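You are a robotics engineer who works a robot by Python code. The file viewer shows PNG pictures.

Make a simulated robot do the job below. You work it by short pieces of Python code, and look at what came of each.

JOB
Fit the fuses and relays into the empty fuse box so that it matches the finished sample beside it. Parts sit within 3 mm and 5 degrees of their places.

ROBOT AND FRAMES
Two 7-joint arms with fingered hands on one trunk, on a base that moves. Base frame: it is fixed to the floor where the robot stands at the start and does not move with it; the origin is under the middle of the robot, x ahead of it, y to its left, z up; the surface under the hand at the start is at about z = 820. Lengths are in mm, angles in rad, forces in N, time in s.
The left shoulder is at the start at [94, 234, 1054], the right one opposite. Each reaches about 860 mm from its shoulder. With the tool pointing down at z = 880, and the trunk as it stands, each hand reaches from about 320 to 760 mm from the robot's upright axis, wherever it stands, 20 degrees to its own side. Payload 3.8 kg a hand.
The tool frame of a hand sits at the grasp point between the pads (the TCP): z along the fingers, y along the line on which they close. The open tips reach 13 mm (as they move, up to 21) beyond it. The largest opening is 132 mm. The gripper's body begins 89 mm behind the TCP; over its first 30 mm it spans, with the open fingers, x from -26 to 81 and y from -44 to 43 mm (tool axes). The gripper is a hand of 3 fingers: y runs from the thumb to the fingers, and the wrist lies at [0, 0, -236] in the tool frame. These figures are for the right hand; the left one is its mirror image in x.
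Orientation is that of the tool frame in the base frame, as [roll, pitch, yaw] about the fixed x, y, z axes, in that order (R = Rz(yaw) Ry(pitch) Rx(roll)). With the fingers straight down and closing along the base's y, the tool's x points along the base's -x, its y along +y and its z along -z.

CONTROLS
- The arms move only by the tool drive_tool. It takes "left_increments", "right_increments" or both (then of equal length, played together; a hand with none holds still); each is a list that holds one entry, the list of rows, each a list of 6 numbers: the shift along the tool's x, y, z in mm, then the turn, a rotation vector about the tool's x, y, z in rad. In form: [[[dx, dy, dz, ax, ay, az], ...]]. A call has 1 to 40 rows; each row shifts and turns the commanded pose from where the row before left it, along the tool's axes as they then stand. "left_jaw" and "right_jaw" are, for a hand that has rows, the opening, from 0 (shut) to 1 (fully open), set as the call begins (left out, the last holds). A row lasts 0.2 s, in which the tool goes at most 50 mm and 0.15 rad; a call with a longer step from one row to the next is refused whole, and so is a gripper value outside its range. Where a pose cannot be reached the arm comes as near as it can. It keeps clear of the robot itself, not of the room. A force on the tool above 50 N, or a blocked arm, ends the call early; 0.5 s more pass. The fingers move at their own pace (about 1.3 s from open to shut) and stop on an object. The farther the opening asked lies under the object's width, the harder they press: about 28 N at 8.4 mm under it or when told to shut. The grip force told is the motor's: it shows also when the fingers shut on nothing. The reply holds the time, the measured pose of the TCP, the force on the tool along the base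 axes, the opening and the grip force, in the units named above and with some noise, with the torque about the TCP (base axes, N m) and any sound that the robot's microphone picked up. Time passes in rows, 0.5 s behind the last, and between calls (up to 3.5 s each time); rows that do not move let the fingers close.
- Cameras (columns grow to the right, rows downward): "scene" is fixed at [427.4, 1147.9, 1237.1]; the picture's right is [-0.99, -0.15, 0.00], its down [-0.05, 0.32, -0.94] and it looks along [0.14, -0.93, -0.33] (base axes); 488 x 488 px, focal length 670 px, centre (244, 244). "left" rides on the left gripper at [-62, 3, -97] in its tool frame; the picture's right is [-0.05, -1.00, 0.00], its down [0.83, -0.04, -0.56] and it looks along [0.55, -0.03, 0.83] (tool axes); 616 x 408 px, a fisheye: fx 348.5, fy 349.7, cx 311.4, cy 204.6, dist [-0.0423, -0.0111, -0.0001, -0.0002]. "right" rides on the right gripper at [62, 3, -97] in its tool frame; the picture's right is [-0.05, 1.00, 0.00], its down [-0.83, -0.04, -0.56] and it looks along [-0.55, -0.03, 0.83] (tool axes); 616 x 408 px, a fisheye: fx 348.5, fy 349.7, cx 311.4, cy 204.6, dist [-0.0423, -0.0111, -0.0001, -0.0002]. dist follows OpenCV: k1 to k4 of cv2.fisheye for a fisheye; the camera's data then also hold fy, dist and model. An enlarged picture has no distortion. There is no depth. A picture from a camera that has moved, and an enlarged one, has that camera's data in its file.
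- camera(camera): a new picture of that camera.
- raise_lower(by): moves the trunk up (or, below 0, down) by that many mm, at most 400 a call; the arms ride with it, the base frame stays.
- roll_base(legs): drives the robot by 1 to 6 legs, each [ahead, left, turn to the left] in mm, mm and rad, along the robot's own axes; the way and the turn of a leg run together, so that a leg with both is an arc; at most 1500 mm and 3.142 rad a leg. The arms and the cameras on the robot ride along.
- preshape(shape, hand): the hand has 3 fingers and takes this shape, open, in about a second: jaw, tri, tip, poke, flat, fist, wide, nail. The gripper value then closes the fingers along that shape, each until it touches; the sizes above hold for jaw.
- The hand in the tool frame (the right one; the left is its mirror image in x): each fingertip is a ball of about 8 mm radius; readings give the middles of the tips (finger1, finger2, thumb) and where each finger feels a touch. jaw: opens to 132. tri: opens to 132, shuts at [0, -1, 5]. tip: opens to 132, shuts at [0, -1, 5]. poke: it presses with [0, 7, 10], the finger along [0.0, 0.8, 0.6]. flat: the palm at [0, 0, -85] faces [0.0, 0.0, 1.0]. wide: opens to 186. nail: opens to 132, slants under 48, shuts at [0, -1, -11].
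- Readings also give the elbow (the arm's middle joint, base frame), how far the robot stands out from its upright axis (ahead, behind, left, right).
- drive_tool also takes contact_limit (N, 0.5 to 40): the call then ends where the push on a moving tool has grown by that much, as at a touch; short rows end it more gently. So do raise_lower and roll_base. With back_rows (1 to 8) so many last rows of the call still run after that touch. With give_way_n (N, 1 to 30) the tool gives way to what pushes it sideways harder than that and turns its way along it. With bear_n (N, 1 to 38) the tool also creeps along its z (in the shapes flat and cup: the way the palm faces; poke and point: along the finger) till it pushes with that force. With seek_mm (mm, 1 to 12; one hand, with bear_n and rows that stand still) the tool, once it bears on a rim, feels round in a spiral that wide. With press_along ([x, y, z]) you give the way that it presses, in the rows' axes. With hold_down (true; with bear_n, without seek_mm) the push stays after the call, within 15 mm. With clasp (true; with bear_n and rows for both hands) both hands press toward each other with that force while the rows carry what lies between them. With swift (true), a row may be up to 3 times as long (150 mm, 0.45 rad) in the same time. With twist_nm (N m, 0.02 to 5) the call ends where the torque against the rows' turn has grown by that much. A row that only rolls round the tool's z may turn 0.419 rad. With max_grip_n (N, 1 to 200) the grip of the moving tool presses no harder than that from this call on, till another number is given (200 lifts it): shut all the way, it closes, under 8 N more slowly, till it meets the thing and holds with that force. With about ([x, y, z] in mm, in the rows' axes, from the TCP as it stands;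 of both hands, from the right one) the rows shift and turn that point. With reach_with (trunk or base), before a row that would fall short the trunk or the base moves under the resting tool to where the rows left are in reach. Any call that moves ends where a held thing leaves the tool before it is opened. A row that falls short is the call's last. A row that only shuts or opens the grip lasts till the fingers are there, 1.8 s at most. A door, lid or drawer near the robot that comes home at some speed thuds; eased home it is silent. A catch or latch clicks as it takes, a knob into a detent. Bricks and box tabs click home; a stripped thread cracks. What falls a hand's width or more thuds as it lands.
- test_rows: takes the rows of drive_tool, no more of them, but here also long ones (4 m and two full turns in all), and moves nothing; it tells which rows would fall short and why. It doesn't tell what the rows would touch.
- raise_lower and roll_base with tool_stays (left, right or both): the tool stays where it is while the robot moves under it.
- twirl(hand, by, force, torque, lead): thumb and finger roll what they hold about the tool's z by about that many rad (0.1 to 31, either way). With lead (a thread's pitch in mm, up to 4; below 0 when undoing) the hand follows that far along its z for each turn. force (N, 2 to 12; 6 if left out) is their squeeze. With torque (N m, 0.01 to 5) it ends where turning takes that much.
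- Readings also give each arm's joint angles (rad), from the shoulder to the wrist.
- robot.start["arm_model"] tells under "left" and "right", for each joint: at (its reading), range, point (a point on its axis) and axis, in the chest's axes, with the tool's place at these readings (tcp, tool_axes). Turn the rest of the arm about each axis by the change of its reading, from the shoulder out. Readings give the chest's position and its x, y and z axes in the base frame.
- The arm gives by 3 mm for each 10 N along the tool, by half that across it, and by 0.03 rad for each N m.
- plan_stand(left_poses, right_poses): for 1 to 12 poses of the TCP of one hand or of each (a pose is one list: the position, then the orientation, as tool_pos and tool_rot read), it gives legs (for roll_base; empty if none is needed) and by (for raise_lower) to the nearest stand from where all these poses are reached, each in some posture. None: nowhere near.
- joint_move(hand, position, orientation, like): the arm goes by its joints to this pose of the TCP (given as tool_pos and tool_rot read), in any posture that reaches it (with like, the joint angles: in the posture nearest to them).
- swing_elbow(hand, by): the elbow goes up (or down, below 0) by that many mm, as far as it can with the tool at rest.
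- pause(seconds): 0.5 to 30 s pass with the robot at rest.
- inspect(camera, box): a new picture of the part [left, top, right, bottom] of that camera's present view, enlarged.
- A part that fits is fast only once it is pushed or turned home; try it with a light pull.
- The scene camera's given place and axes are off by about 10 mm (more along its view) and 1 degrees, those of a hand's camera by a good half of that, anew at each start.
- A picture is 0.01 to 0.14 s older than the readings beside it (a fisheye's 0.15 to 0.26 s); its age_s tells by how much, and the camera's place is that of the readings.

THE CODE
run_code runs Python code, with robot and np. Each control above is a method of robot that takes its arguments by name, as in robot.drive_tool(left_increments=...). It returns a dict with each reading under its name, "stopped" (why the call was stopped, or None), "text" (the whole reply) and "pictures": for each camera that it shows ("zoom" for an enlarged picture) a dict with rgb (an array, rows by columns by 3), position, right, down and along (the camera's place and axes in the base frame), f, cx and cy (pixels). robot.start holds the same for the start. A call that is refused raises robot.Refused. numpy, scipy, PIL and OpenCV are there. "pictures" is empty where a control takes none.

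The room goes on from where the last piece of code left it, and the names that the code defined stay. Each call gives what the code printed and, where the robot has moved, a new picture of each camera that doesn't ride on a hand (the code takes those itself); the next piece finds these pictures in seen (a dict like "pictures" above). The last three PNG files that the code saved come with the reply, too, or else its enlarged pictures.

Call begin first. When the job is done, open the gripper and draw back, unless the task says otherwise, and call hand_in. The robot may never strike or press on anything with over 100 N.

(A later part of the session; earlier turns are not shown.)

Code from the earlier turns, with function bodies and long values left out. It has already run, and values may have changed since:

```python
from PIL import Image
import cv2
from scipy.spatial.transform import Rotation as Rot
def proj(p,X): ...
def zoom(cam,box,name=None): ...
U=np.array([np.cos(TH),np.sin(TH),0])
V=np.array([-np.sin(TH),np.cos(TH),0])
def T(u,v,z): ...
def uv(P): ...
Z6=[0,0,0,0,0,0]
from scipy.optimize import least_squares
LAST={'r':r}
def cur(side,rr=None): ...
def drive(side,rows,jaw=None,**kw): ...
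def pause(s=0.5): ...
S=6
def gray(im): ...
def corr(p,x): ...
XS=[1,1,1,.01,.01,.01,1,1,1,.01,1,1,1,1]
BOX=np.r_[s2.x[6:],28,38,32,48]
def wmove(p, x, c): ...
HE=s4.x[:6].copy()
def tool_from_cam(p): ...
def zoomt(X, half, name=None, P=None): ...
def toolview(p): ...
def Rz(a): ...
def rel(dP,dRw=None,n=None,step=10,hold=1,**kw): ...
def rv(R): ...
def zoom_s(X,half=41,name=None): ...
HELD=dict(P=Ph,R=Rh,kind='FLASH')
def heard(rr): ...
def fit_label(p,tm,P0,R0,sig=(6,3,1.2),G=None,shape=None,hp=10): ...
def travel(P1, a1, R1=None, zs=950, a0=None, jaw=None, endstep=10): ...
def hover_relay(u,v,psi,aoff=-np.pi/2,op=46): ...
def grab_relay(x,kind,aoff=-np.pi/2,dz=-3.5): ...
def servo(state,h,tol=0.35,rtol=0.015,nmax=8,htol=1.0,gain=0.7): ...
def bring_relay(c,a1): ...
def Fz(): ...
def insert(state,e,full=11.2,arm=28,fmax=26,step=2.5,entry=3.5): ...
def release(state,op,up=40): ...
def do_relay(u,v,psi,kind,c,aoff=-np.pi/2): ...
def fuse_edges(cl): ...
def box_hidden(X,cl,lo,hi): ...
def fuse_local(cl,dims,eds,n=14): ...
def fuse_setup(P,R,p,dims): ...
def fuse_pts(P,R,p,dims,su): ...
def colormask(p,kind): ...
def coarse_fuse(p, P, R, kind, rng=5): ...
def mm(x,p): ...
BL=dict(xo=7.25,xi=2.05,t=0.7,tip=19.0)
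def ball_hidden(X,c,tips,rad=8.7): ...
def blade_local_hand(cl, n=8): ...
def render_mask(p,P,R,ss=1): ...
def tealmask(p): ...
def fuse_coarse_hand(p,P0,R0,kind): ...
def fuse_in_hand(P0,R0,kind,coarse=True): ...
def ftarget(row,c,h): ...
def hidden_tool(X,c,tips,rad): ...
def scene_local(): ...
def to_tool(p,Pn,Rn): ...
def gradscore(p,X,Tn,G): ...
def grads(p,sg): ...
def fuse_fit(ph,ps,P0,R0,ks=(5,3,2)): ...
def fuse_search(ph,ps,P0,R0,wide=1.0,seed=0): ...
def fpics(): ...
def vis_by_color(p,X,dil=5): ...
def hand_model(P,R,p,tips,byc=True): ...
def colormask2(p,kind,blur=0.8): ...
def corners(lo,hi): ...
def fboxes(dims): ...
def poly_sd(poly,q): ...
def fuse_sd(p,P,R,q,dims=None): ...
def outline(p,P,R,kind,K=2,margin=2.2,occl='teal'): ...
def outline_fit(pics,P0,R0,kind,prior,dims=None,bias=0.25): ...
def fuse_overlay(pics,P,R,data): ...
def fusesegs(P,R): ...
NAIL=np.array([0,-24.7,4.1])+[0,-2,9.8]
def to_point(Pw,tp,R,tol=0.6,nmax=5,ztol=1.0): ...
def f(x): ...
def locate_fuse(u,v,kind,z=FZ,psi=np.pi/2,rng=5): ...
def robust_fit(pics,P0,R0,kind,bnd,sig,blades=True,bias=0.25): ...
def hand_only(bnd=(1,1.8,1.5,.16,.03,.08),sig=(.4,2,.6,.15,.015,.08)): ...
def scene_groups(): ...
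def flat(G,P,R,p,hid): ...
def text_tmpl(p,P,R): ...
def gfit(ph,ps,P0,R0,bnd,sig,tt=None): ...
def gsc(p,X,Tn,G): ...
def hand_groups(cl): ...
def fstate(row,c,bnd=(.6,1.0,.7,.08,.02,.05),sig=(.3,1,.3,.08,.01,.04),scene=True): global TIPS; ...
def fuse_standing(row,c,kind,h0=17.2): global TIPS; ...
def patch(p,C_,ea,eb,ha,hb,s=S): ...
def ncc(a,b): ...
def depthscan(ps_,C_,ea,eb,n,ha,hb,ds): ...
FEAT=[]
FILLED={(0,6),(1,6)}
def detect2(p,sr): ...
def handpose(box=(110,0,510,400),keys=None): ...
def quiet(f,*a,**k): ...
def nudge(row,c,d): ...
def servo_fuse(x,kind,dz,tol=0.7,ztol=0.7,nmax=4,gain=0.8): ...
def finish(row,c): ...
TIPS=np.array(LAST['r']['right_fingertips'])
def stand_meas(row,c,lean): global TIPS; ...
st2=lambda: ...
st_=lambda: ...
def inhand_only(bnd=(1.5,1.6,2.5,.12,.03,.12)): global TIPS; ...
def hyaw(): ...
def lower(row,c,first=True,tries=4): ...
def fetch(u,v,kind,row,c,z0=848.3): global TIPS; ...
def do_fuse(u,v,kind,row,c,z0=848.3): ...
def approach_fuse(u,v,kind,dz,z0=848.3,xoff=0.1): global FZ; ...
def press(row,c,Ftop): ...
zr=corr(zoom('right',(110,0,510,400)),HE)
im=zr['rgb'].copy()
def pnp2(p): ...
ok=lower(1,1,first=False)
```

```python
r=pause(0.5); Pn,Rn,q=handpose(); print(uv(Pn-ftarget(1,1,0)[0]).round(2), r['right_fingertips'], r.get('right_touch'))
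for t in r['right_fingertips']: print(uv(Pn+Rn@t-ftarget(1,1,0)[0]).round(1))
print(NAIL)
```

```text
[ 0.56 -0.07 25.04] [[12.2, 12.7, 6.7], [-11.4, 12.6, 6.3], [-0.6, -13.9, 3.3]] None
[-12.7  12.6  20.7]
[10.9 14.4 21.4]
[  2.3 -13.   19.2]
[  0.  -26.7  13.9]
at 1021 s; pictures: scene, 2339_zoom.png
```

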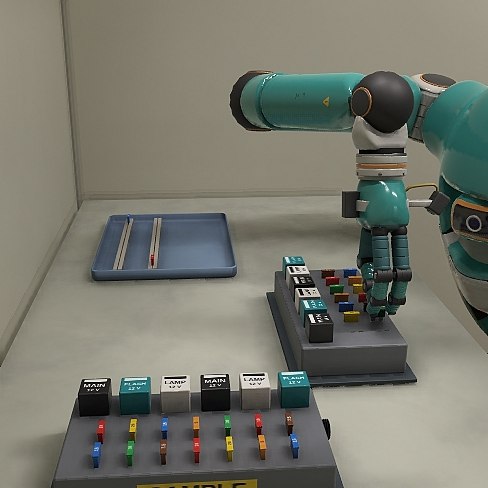

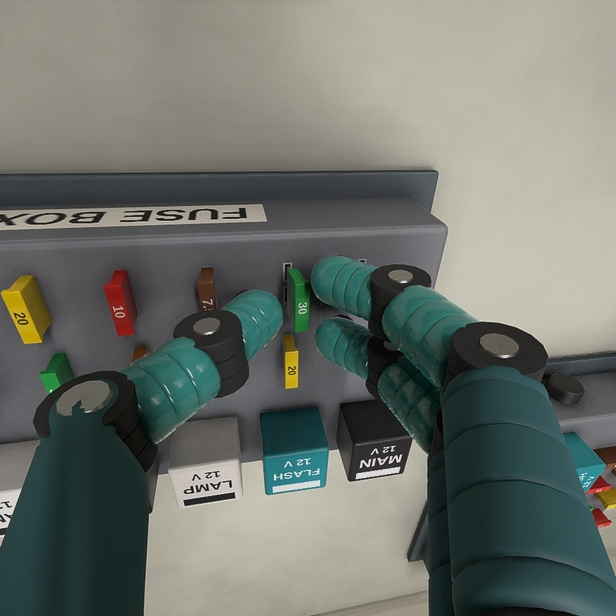

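```python
r=rel(0.8*U+1.0*V+[0,0,-1.5],np.array([0,0,-0.07]),step=1.0,hold=2)
top,t,im=stand_meas(1,1,2.4)
Pn,Rn,q=handpose()
for tt_ in r['right_fingertips']: print(uv(Pn+Rn@tt_-ftarget(1,1,0)[0]).round(1))
for i in range(8):
    if t[1]<0.9: break
    r=rel(-0.8*V,step=0.5,hold=2); top,t,im=stand_meas(1,1,t[1]); print('   F',Fz())
Image.fromarray(im).save('a.png')
```

```text
top [ 0.1   2.43 17.97] [-111.   -3.    4.] 14.1 tcp [ 1.   0.9 23.6] None
[-11.4  14.4  19.2]
[12.2 14.7 19.9]
[  1.9 -12.1  17.7]
top [ 0.13  2.49 17.98] [-112.   -2.    3.] 14.4 tcp [-0.2  0.  23.6] None
   F [0.04 0.31 0.22]
top [ 0.09  2.43 17.97] [-109.   -4.    5.] 14.4 tcp [ 1.  -1.2 23.4] None
   F [ 0.09 -0.25 -0.15]
top [ 0.09  1.23 18.08] [-44.  -6.   6.] 14.4 tcp [ 0.9 -2.2 23.4] None
   F [-0.34 -0.18  0.05]
top [ 0.06  1.16 18.11] [-39.  -8.   7.] 14.4 tcp [ 0.9 -2.2 23.4] None
   F [ 0.48 -0.2  -0.13]
top [ 0.18  0.64 18.09] [-12.  -6.   7.] 14.1 tcp [ 0.8 -3.3 24.4] None
   F [0.38 0.2  0.67]
at 1027 s; pictures: scene, a.png
```

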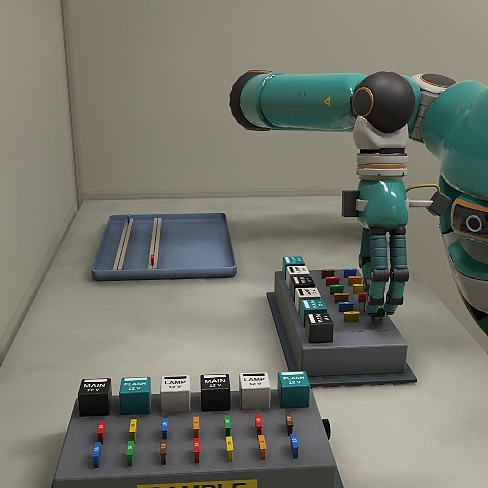

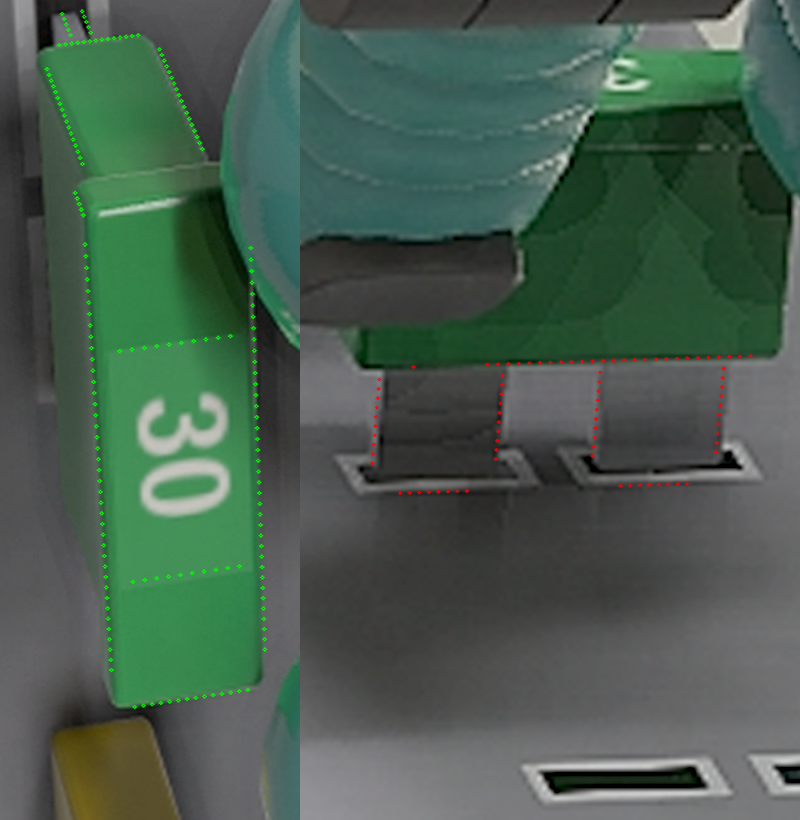

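```python
r=rel(2.5*V+[0,0,2],step=1.0,hold=2)
top,t,im=stand_meas(1,1,0.7)
if abs(t[1])<1.8:
    FILLED.add((1,1))
    snap,im2=press(1,1,top); print('snap',snap)
    Image.fromarray(im2).save('c.png')
Image.fromarray(im).save('a.png')
```

```text
top [ 0.11  0.65 18.07] [-12.  -6.   4.] 14.1 tcp [ 0.4 -0.9 26.6] None
aim err [-0.66 24.6   4.66] [-0.185 -0.033 -0.02 ] 12
  aim err [-0.3   0.78  0.7 ] [ 0.003  0.001 -0.001] 13
aim err [-0.3   0.78 -4.31] [ 0.003  0.001 -0.001] 13
  aim err [-0.51 -0.66 -1.18] [ 0.001  0.001 -0.   ] 13
  nail [ 0.65  0.89 17.63] [ 0.6 -0.6  1.7] [-1.8, -26.0, 15.6] []
STOP: stopped in row 12 (right hand): the force on the tool changed by as much as was asked; the commanded pose now lies on the row's line, as far along as the tool got
  nail [ 0.02  0.38 12.01] [ 0.9   0.45 14.79] [0.1, -29.5, 14.9] ['heard: snap']
snap True
at 1039 s; pictures: scene, c.png, a.png
```

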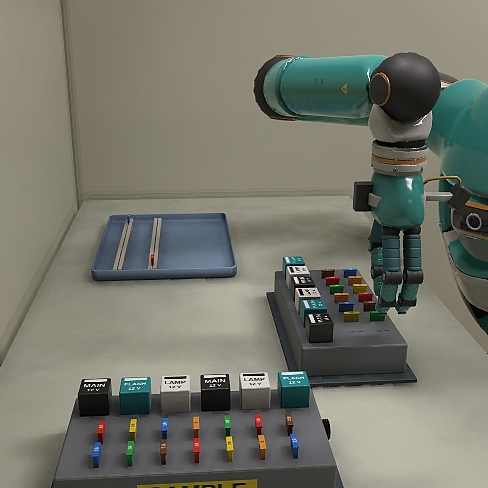

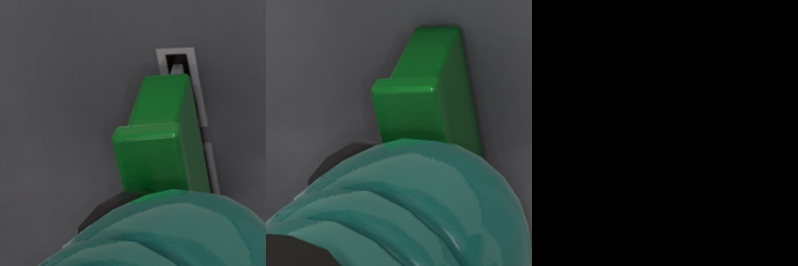

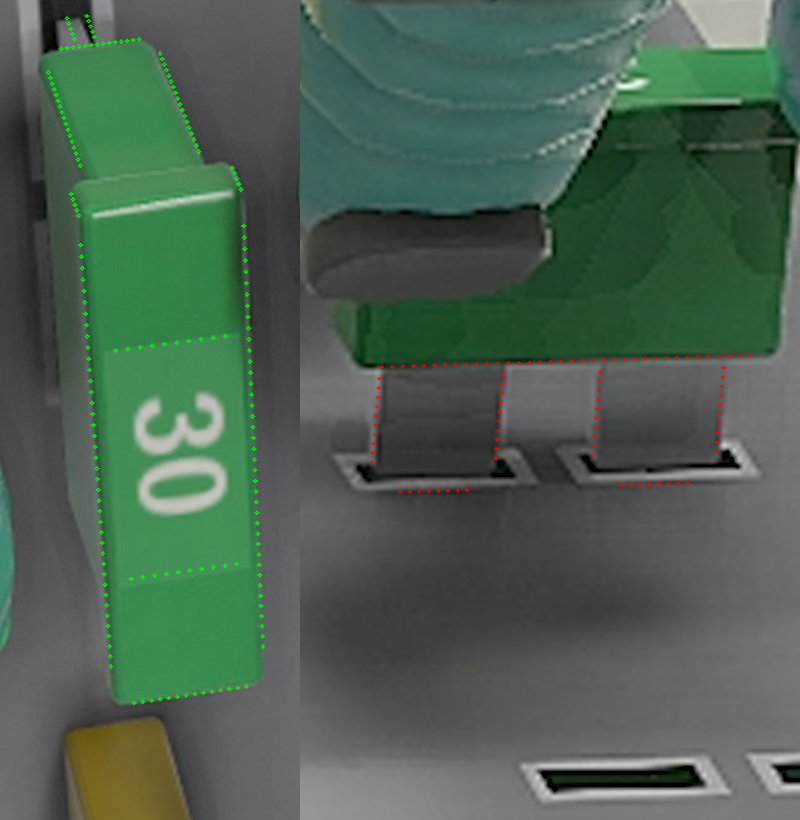

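```python
do_fuse(739,-24,'10',0,0)
```

```text
tries 3 [(2.3, 0.2, -12.7), (0.8, -0.0, -1.1), (-0.2, -1.1, 0.4), (-0.2, 0.1, 0.3)] [740.2  -24.   847.82   1.58]
[-0.17  0.08  1.72]
0.0 5.1 [[9.0, 1.7, 2.5], [-8.4, 2.2, 4.3], [-0.1, -3.4, 3.0]] []
lifted [ 0.3 -0.4 -0.7] [56. 37. 28.] 9.5
[]
  tip err [-1.75 -1.89 13.94] rot [-73. -29. -72.] inhand [ 0.2  0.4 -1.4] [132.  10.  99.] 11.9 n 8 F [ 0.09 -0.03  0.43]
  tip err [ 1.59 -1.47  4.98] rot [-28. -19.  21.] inhand [ 0.3  0.7 -1.3] [161.  -6.  77.] 11.8 n 6 F [ 0.    0.01 -0.26]
  tip err [-0.13  0.13  4.92] rot [-1. -2.  4.] inhand [ 0.4  0.8 -1.6] [161.  -2.  77.] 11.7 n 6 F [-0.11 -0.02  0.27]
  tip err [-0.11  1.66  1.5 ] rot [1. 1. 5.] inhand [ 0.2  0.7 -1.2] [158.  -1.  77.] 12.6 n 6 F [ 0.23 -0.53 -0.04]
  tip err [-0.32  0.12  1.12] rot [-4. 12.  7.] inhand [ 0.2  0.8 -1.2] [163.  10.  76.] 12.1 n 6 F [-0.32  0.07  0.11]
STOP: stopped in row 5 (right hand): the force on the tool changed by as much as was asked; the commanded pose now lies on the row's line, as far along as the tool got
  tip err [-0.47 -0.06 -0.76] rot [ 27. -10.   2.] inhand [ 0.2  0.8 -1.5] [133. -14.  79.] 12.2 n 6 F [-0.5  0.4  0.6]
  tip err [-0.34 -0.21 -0.69] rot [39. 13.  6.] inhand [ 0.4  0.5 -2.2] [120.  10.  77.] 11.8 n 6 F [-0.86  0.46  1.87]
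  tip err [-0.36 -0.2  -0.71] rot [36. 18.  4.] inhand [ 0.3  0.8 -2.5] [123.  15.  79.] 11.6 n 6 F [-0.51  0.1   2.13]
  tip err [-0.44 -0.24 -0.77] rot [30. 22.  3.] inhand [ 0.2  0.7 -2.4] [129.  19.  81.] 11.6 n 6 F [-0.84  0.57  1.67]
tcp 15.5 []
[[11.9, 11.8, 4.8], [-11.9, 11.2, 6.5], [-0.3, -13.5, 4.1]] [None, None, [1.1, -25.1, -0.3]] [-0.16  0.51  1.05] []
standing top [-0.07 -1.07 18.  ] [68. 16.  4.] 14.2
aim err [-2.31 22.28  3.58] [-0.154 -0.039 -0.086] 6
  aim err [ 0.99  0.02 -0.02] [-0.001 -0.003 -0.001] 4
  aim err [-1.01  0.67  0.21] [-0.001 -0.003  0.   ] 5
  aim err [ 0.02 -0.44  0.2 ] [-0.001 -0.004  0.   ] 5
  nail [ 0.37 -1.02 17.16] [-1.5 -0.5  3. ] [0.8, -26.9, 13.6] []
STOP: stopped in row 10 (right hand): the force on the tool changed by as much as was asked; the commanded pose now lies on the row's line, as far along as the tool got
  nail [ 0.56  0.78 15.31] [-0.7  0.1  2. ] [1.0, -29.9, 13.8] []
  nail [ 0.67 -0.51 13.17] [ 1.51 -0.42  4.38] [-0.3, -25.4, 12.7] []
  nail [ 0.2  -0.32 13.23] [ 1.95 -0.22  8.56] [0.1, -24.5, 13.2] []
  nail [ 0.17  0.58 13.14] [ 0.75 -0.56 10.99] [-0.2, -25.5, 12.1] []
snap False
Traceback (most recent call last):
  File "code104", line 1, in <module>
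    do_fuse(739,-24,'10',0,0)
    ~~~~~~~^^^^^^^^^^^^^^^^^^
  File "code90", line 39, in do_fuse
    if lower(row,c): finish(row,c)
                     ~~~~~~^^^^^^^
  File "code76", line 21, in finish
    Image.fromarray(np.vstack([im,im2])).save('c.png'); assert snap
                                                               ^^^^
AssertionError
at 1084 s; pictures: scene, a.png, b.png, c.png
```

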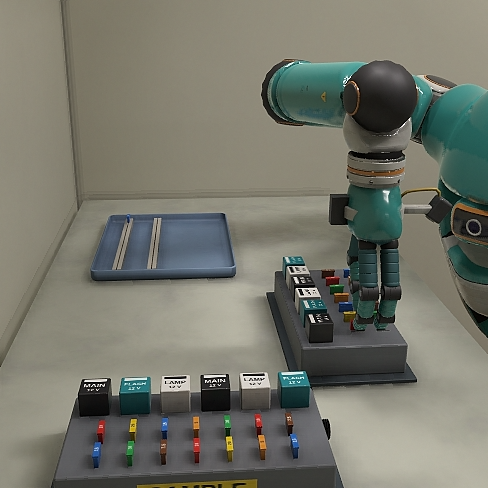

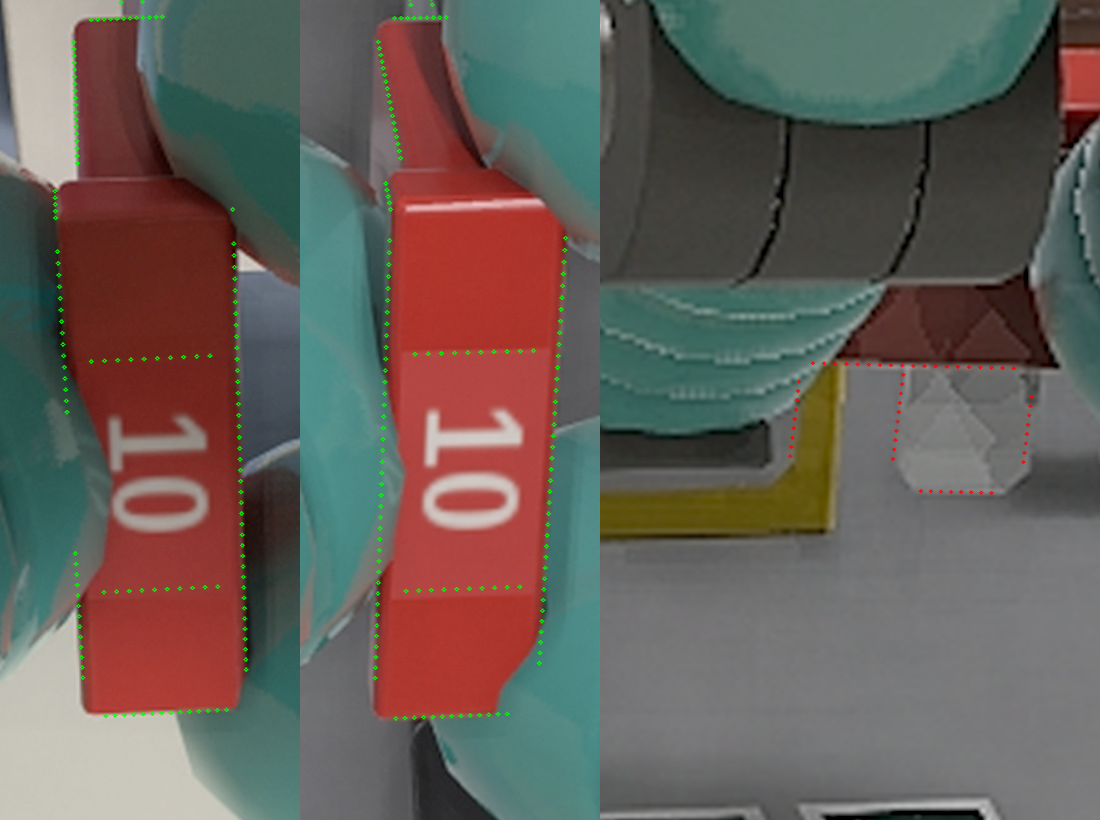

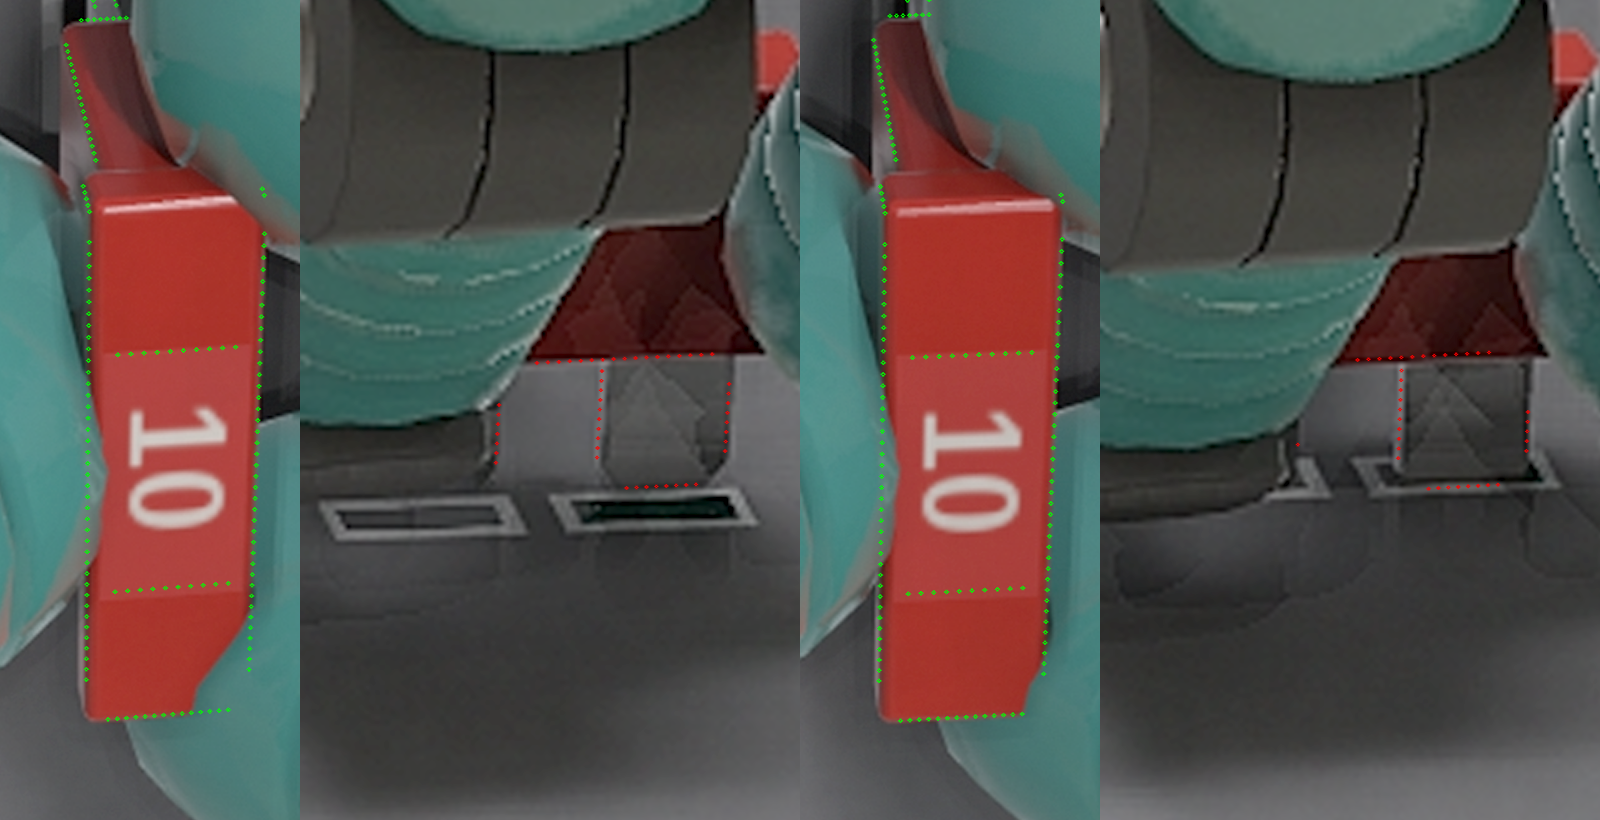

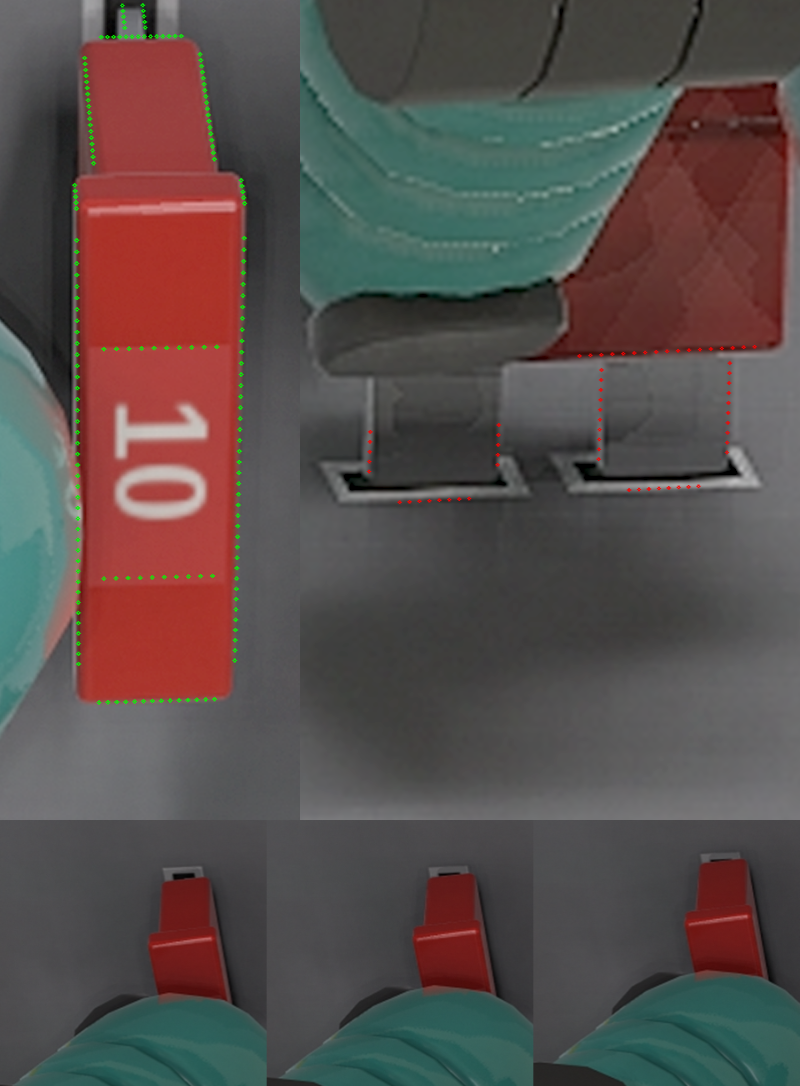

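```python
P0=ftarget(0,0,0)[0]
Pn,Rn,q=handpose(); print(uv(Pn-P0))
r=rel(P0+[0,0,42]-Pn,step=6,hold=2)
r=rel([0,0,-8],step=4,hold=3)
def seat_meas(row,c,kind,h0=13.5,lean=0,bnd=(1.8,3,2.5,.2,.08,.05)):
    global TIPS
    TIPS=np.array(LAST['r']['right_fingertips']); Pn,Rn,q,ph,ps=fpics(); Pw,Rw=ftarget(row,c,h0); Pw=Pw+lean*V; Rw=Rot.from_rotvec(-lean/16*U).as_matrix()@Rw
    ph=toolview(zoomt(Pw-[0,0,3],52)); ps=to_tool(zoom_s(Pw-[0,0,6]),Pn,Rn)
    P,R,s_,im=gfit(ph,ps,Rn.T@(Pw-Pn),Rn.T@Rw,bnd,(2,2,2,.15,.1,.05),HELD.get('tt'))
    top=Pn+Rn@P; t=uv(top-ftarget(row,c,0)[0]); print('top',t.round(2),(uv(rv(Rn@R@Rz(BOX[3]).T))*1000).round(0),round(s_,1),'tcp',uv(Pn-ftarget(row,c,0)[0]).round(1),q['n']); return top,t,im
top,t,im=seat_meas(0,0,'10',14.5,1.0); Image.fromarray(im).save('a.png')
zoom_s(P0+[0,0,8],25,'b.png'); zoomt(P0+[0,0,8],52,'c.png');
```

```text
[ 0.31051934 27.14527633 39.99281531]
top [ 0.48  0.13 12.64] [-13. -28.   4.] 12.3 tcp [-1.1 -0.3 34.3] 6
at 1087 s; pictures: scene, a.png, b.png, c.png
```

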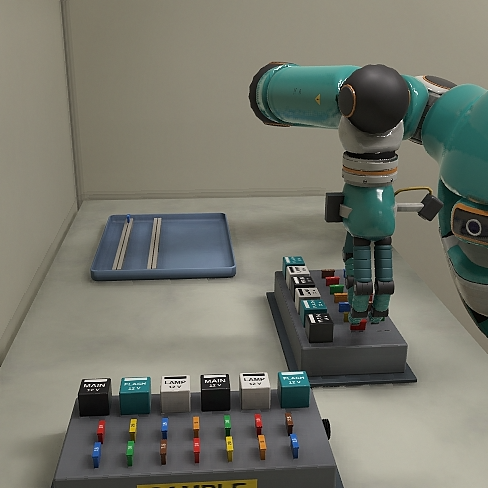

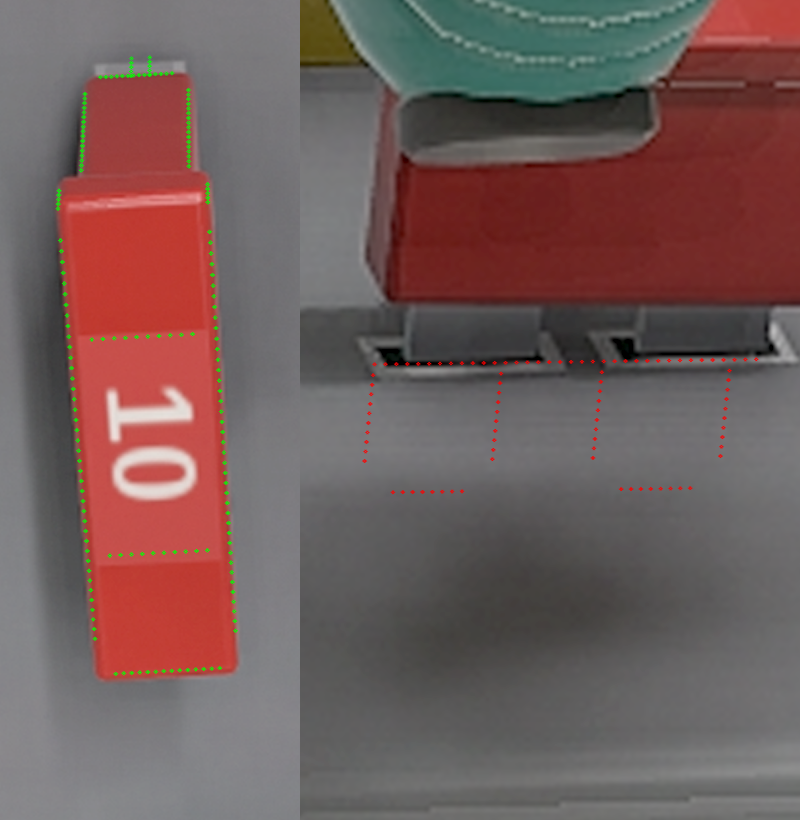

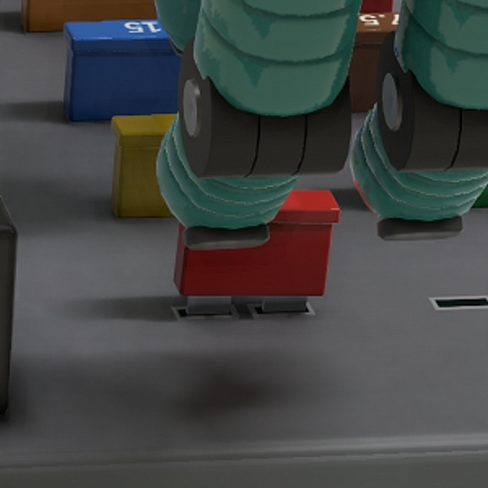

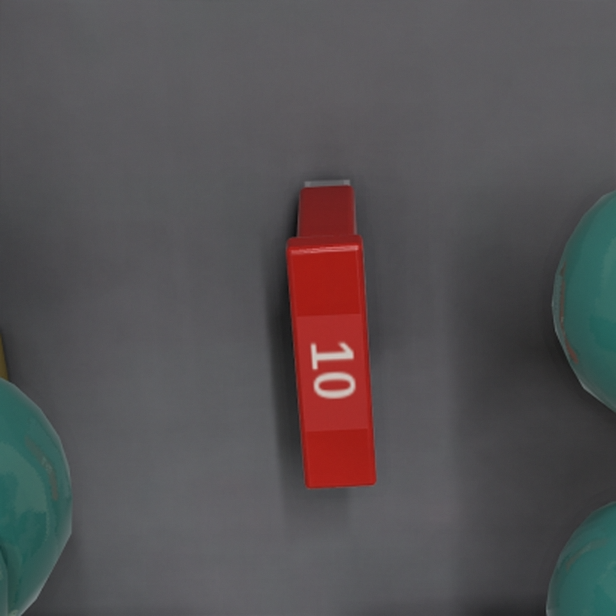

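```python
snap,im2=press(0,0,ftarget(0,0,15)[0]+0.4*V); print(snap); Image.fromarray(im2).save('c.png')
zoom_s(P0+[0,0,8],25,'b.png');
```

```text
aim err [ 1.15 27.23  0.15] [ 0.001 -0.     0.001] 6
  aim err [ 0.31 -0.23 -0.91] [ 0.003 -0.    -0.   ] 5
  aim err [-0.93  0.81  0.19] [ 0.001 -0.001  0.   ] 5
  aim err [ 0.09 -0.49  0.79] [ 0.002 -0.001  0.   ] 5
STOP: stopped in row 5 (right hand): the force on the tool changed by as much as was asked; the commanded pose now lies on the row's line, as far along as the tool got
  nail [-0.79  0.58 14.98] [ 0.  -0.1  0.7] [-4.9, -28.0, 15.0] []
STOP: stopped in row 12 (right hand): the force on the tool changed by as much as was asked; the commanded pose now lies on the row's line, as far along as the tool got
  nail [-0.06  0.28 11.95] [-0.22 -0.46 14.31] [1.1, -29.1, 15.5] ['heard: snap']
True
at 1097 s; pictures: scene, c.png, b.png
```

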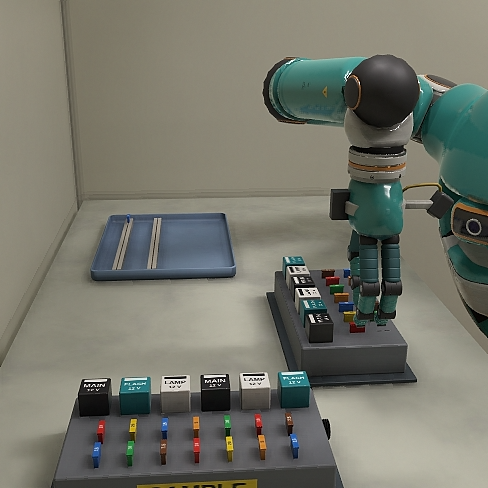

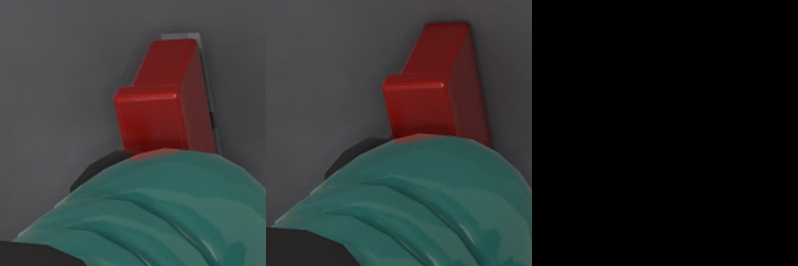

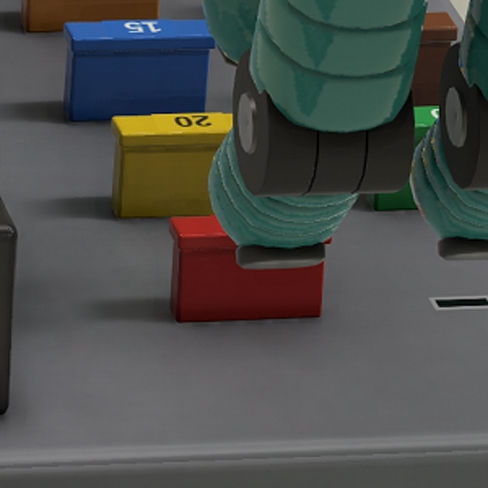

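```python
do_fuse(795,-252.5,'15',1,0)
```

```text
tries 3 [(3.5, 0.7, -14.4), (-0.2, -0.4, 0.0), (-0.5, -0.5, 0.2), (-0.3, 0.2, 0.5)] [ 796.36 -251.18  848.15    1.57]
[-0.26  0.21  1.55]
0.6 5.2 [[8.4, 3.9, 2.4], [-10.0, 4.1, 3.0], [-0.2, -0.5, 2.3]] []
lifted [-0.1  1.3 -0.8] [ 56.   1. -17.] 9.9
[]
  tip err [-0.19 -0.43 15.01] rot [11. 17. -2.] inhand [-0.3  1.3 -1.4] [ 50.  16. -11.] 10.1 n 9 F [-0.03 -0.17 -0.26]
  tip err [-1.11 -0.32  5.92] rot [ 2. 12. -6.] inhand [-0.2  1.3 -1.5] [59. 13. -6.] 9.9 n 7 F [-0.24 -0.2  -0.01]
  tip err [ 0.03 -0.42  5.04] rot [ 5. 14. -3.] inhand [-0.1  1.3 -1.6] [ 55.  15. -10.] 9.7 n 7 F [ 0.1  -0.56 -0.07]
  tip err [-1.09 -0.33  1.29] rot [ 4. 14. -3.] inhand [-0.1  1.3 -1.6] [ 56.  15. -10.] 9.8 n 6 F [ 0.27  0.6  -0.03]
  tip err [-0.2  -0.15  0.96] rot [-29.  30.   0.] inhand [-0.3  1.4 -1.4] [ 89.  31. -13.] 10.0 n 6 F [-0.2  -0.22  0.27]
  tip err [ 0.07 -0.2  -0.51] rot [-30.  34.   5.] inhand [-0.2  1.4 -1.7] [ 91.  36. -16.] 10.0 n 6 F [-0.8 -0.5  1.2]
  tip err [ 0.27 -0.05 -0.98] rot [12. 32.  3.] inhand [-0.2  1.1 -2.6] [ 49.  35. -14.] 10.7 n 6 F [-0.24 -0.18  2.72]
tcp 15.1 []
[[11.5, 12.0, 4.8], [-12.0, 11.0, 4.1], [0.3, -13.3, 5.1]] [None, None, [-0.6, -24.3, 1.6]] [ 0.06 -0.29  0.95] []
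standing top [ 0.72 -0.33 17.83] [27. 19.  6.] 14.4
aim err [-0.94 23.82  0.41] [-0.059 -0.013  0.009] 9
  aim err [1.54 1.11 1.13] [0.003 0.005 0.008] 6
aim err [ 1.54  1.11 -3.87] [0.003 0.005 0.008] 6
  aim err [-0.28  0.53  0.26] [0.003 0.002 0.01 ] 6
  nail [ 1.17 -0.54 16.89] [0.4 0.  2.8] [1.2, -26.0, 13.5] []
  nail [ 0.56 -0.37 10.56] [ 0.57  0.06 13.9 ] [0.4, -25.5, 13.6] ['heard: snap']
snap True
at 1135 s; pictures: scene, a.png, b.png, c.png
```

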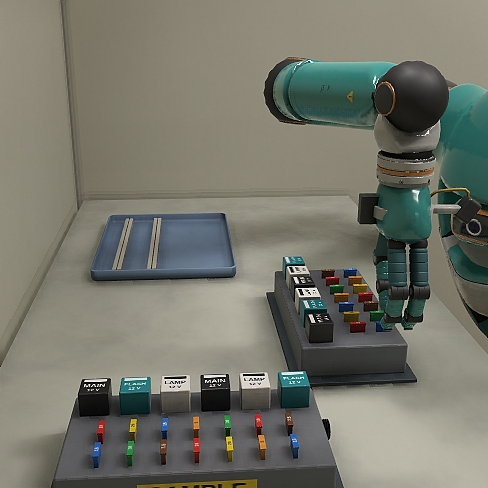

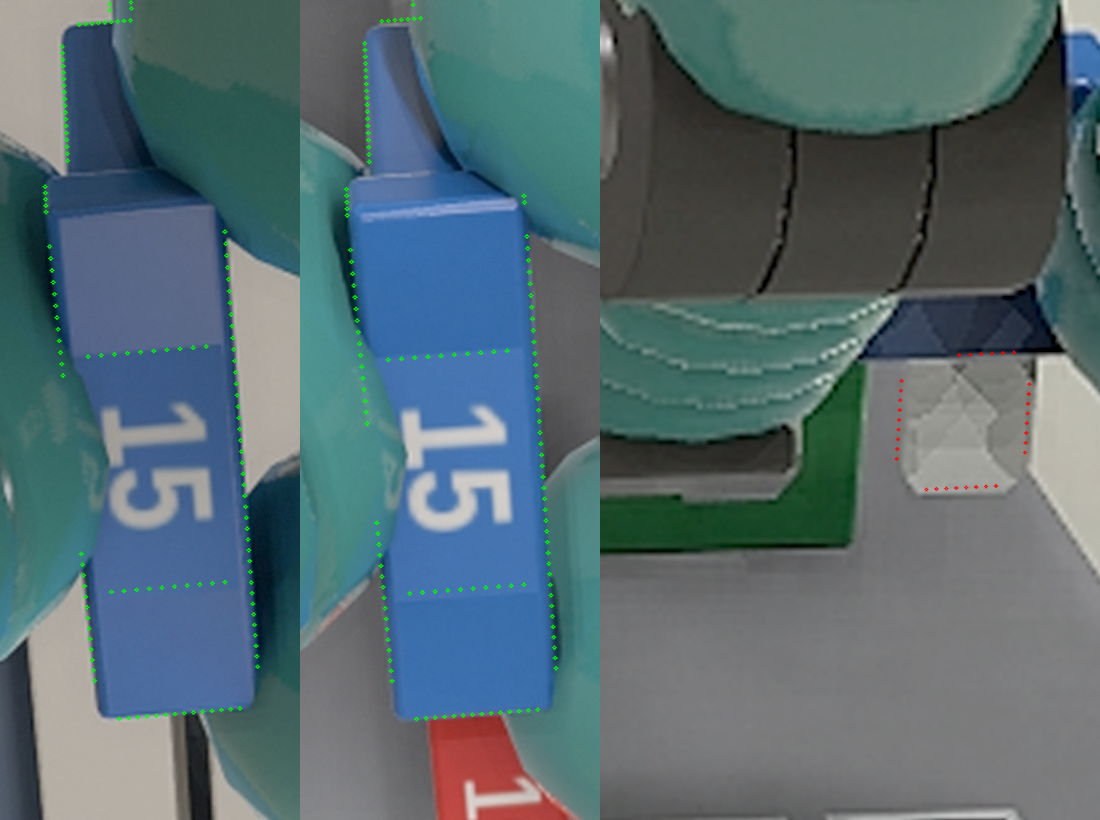

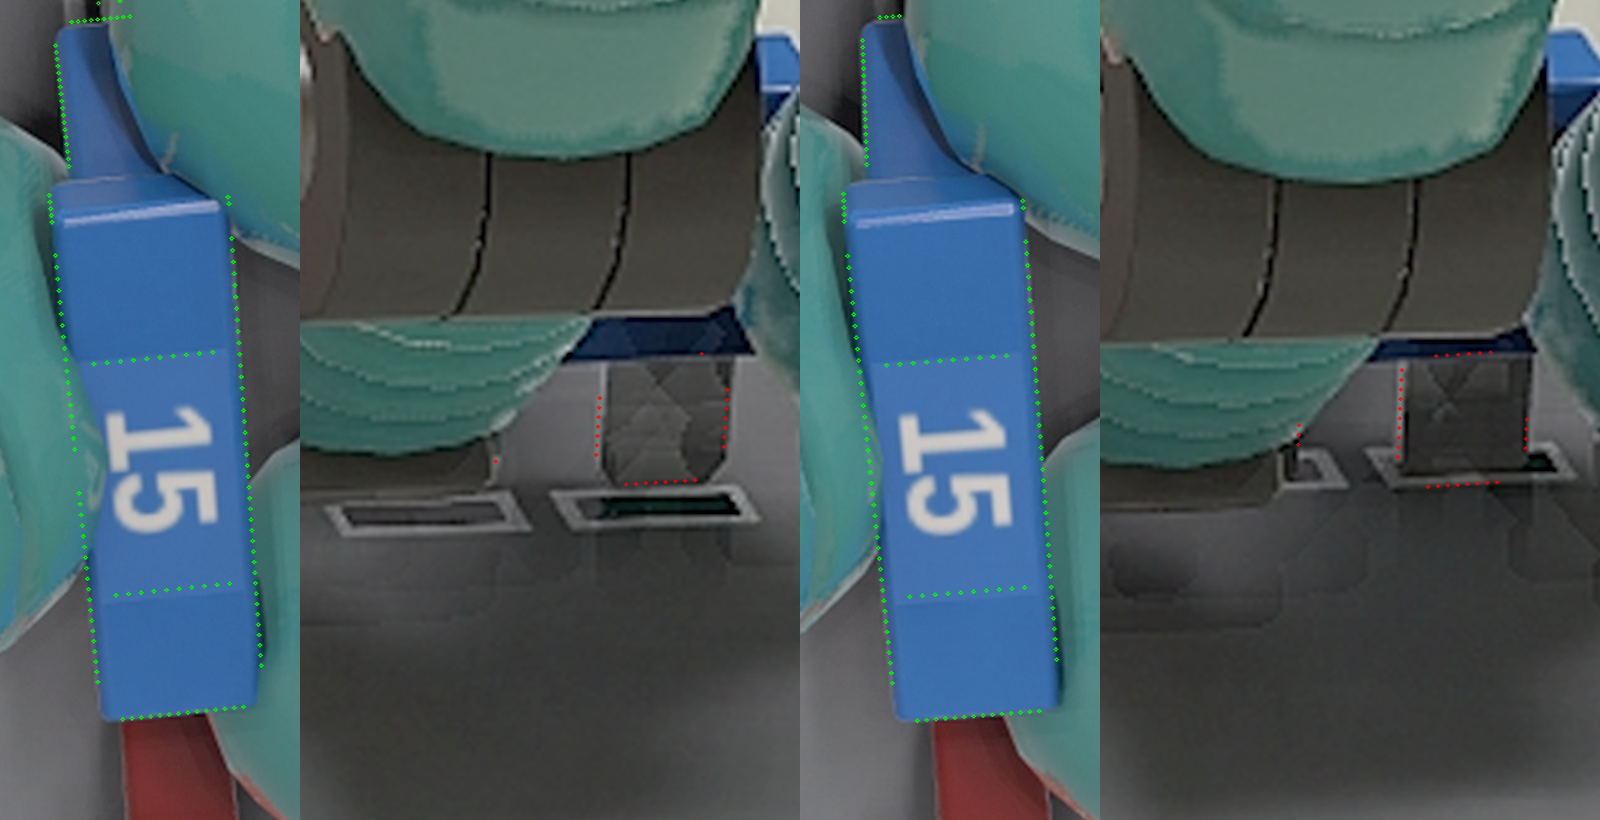

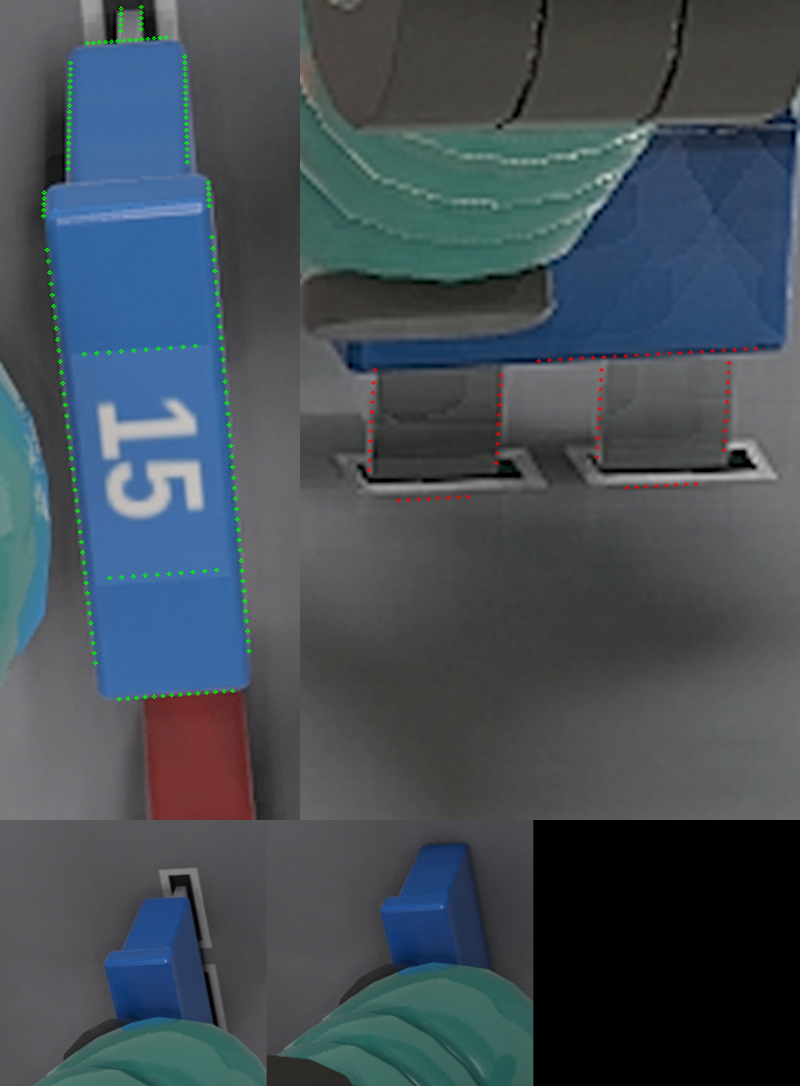

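```python
r=rel([0,0,45],step=12,hold=0)
r=drive('right',[Z6]*4,jaw=1.0)
P,R=cur('right'); r=rel(T(470,210,965)-P,step=15,hold=3); print(heard(r),Fz())
zoom('right',(130,20,490,380),'a.png')
zoom('scene',(262,240,422,400),'b.png')
zoom('scene',(60,290,340,488),'c.png');
```

```text
[] [ 0.24 -0.19  0.03]
at 1141 s; pictures: scene, a.png, b.png, c.png
```

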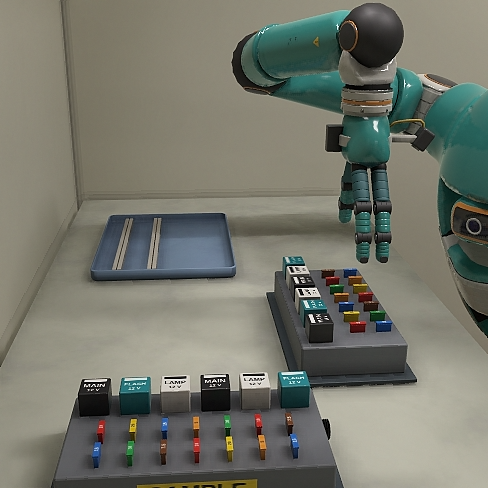

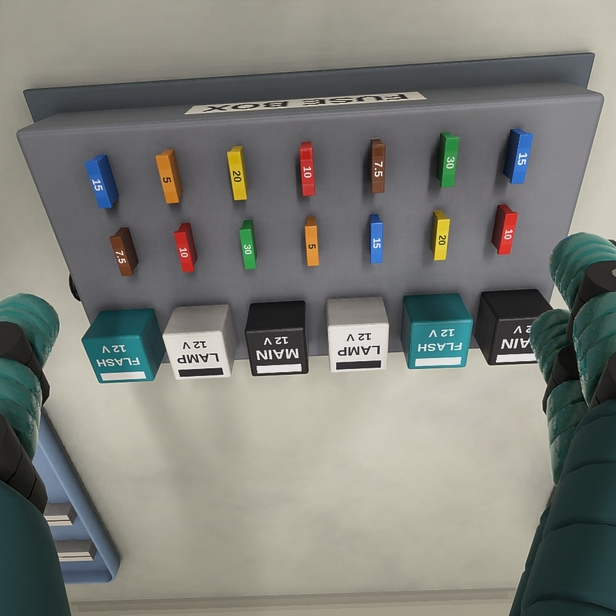

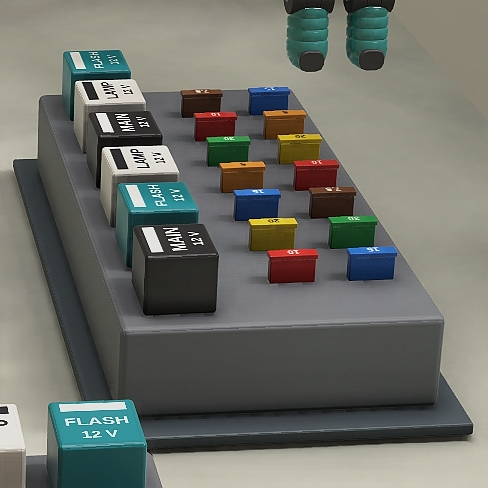

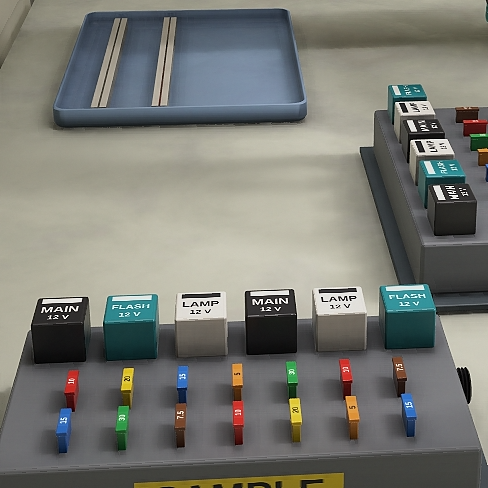

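```python
a=zoom('scene',(85,400,200,480))['rgb']; b=zoom('scene',(190,395,305,475))['rgb']
Image.fromarray(cv2.resize(np.hstack([a,b]),None,fx=1.5,fy=1.5,interpolation=cv2.INTER_CUBIC)).save('a.png')
z=zoom('right',(160,70,460,280))['rgb'][::-1,::-1]; Image.fromarray(cv2.resize(z,None,fx=2,fy=2,interpolation=cv2.INTER_CUBIC)).save('b.png')
z=zoom('scene',(315,258,397,340))['rgb']; Image.fromarray(cv2.resize(z,None,fx=2,fy=2,interpolation=cv2.INTER_CUBIC)).save('c.png')
print(BL, BOX)
```

```text
{'xo': 7.25, 'xi': 2.05, 't': 0.7, 'tip': 18.75} [4.85605753e+02 2.10735490e+02 8.67451078e+02 4.23504593e-03
 2.80000000e+01 3.80000000e+01 3.20000000e+01 4.80000000e+01]
at 1141 s; pictures: a.png, b.png, c.png
```

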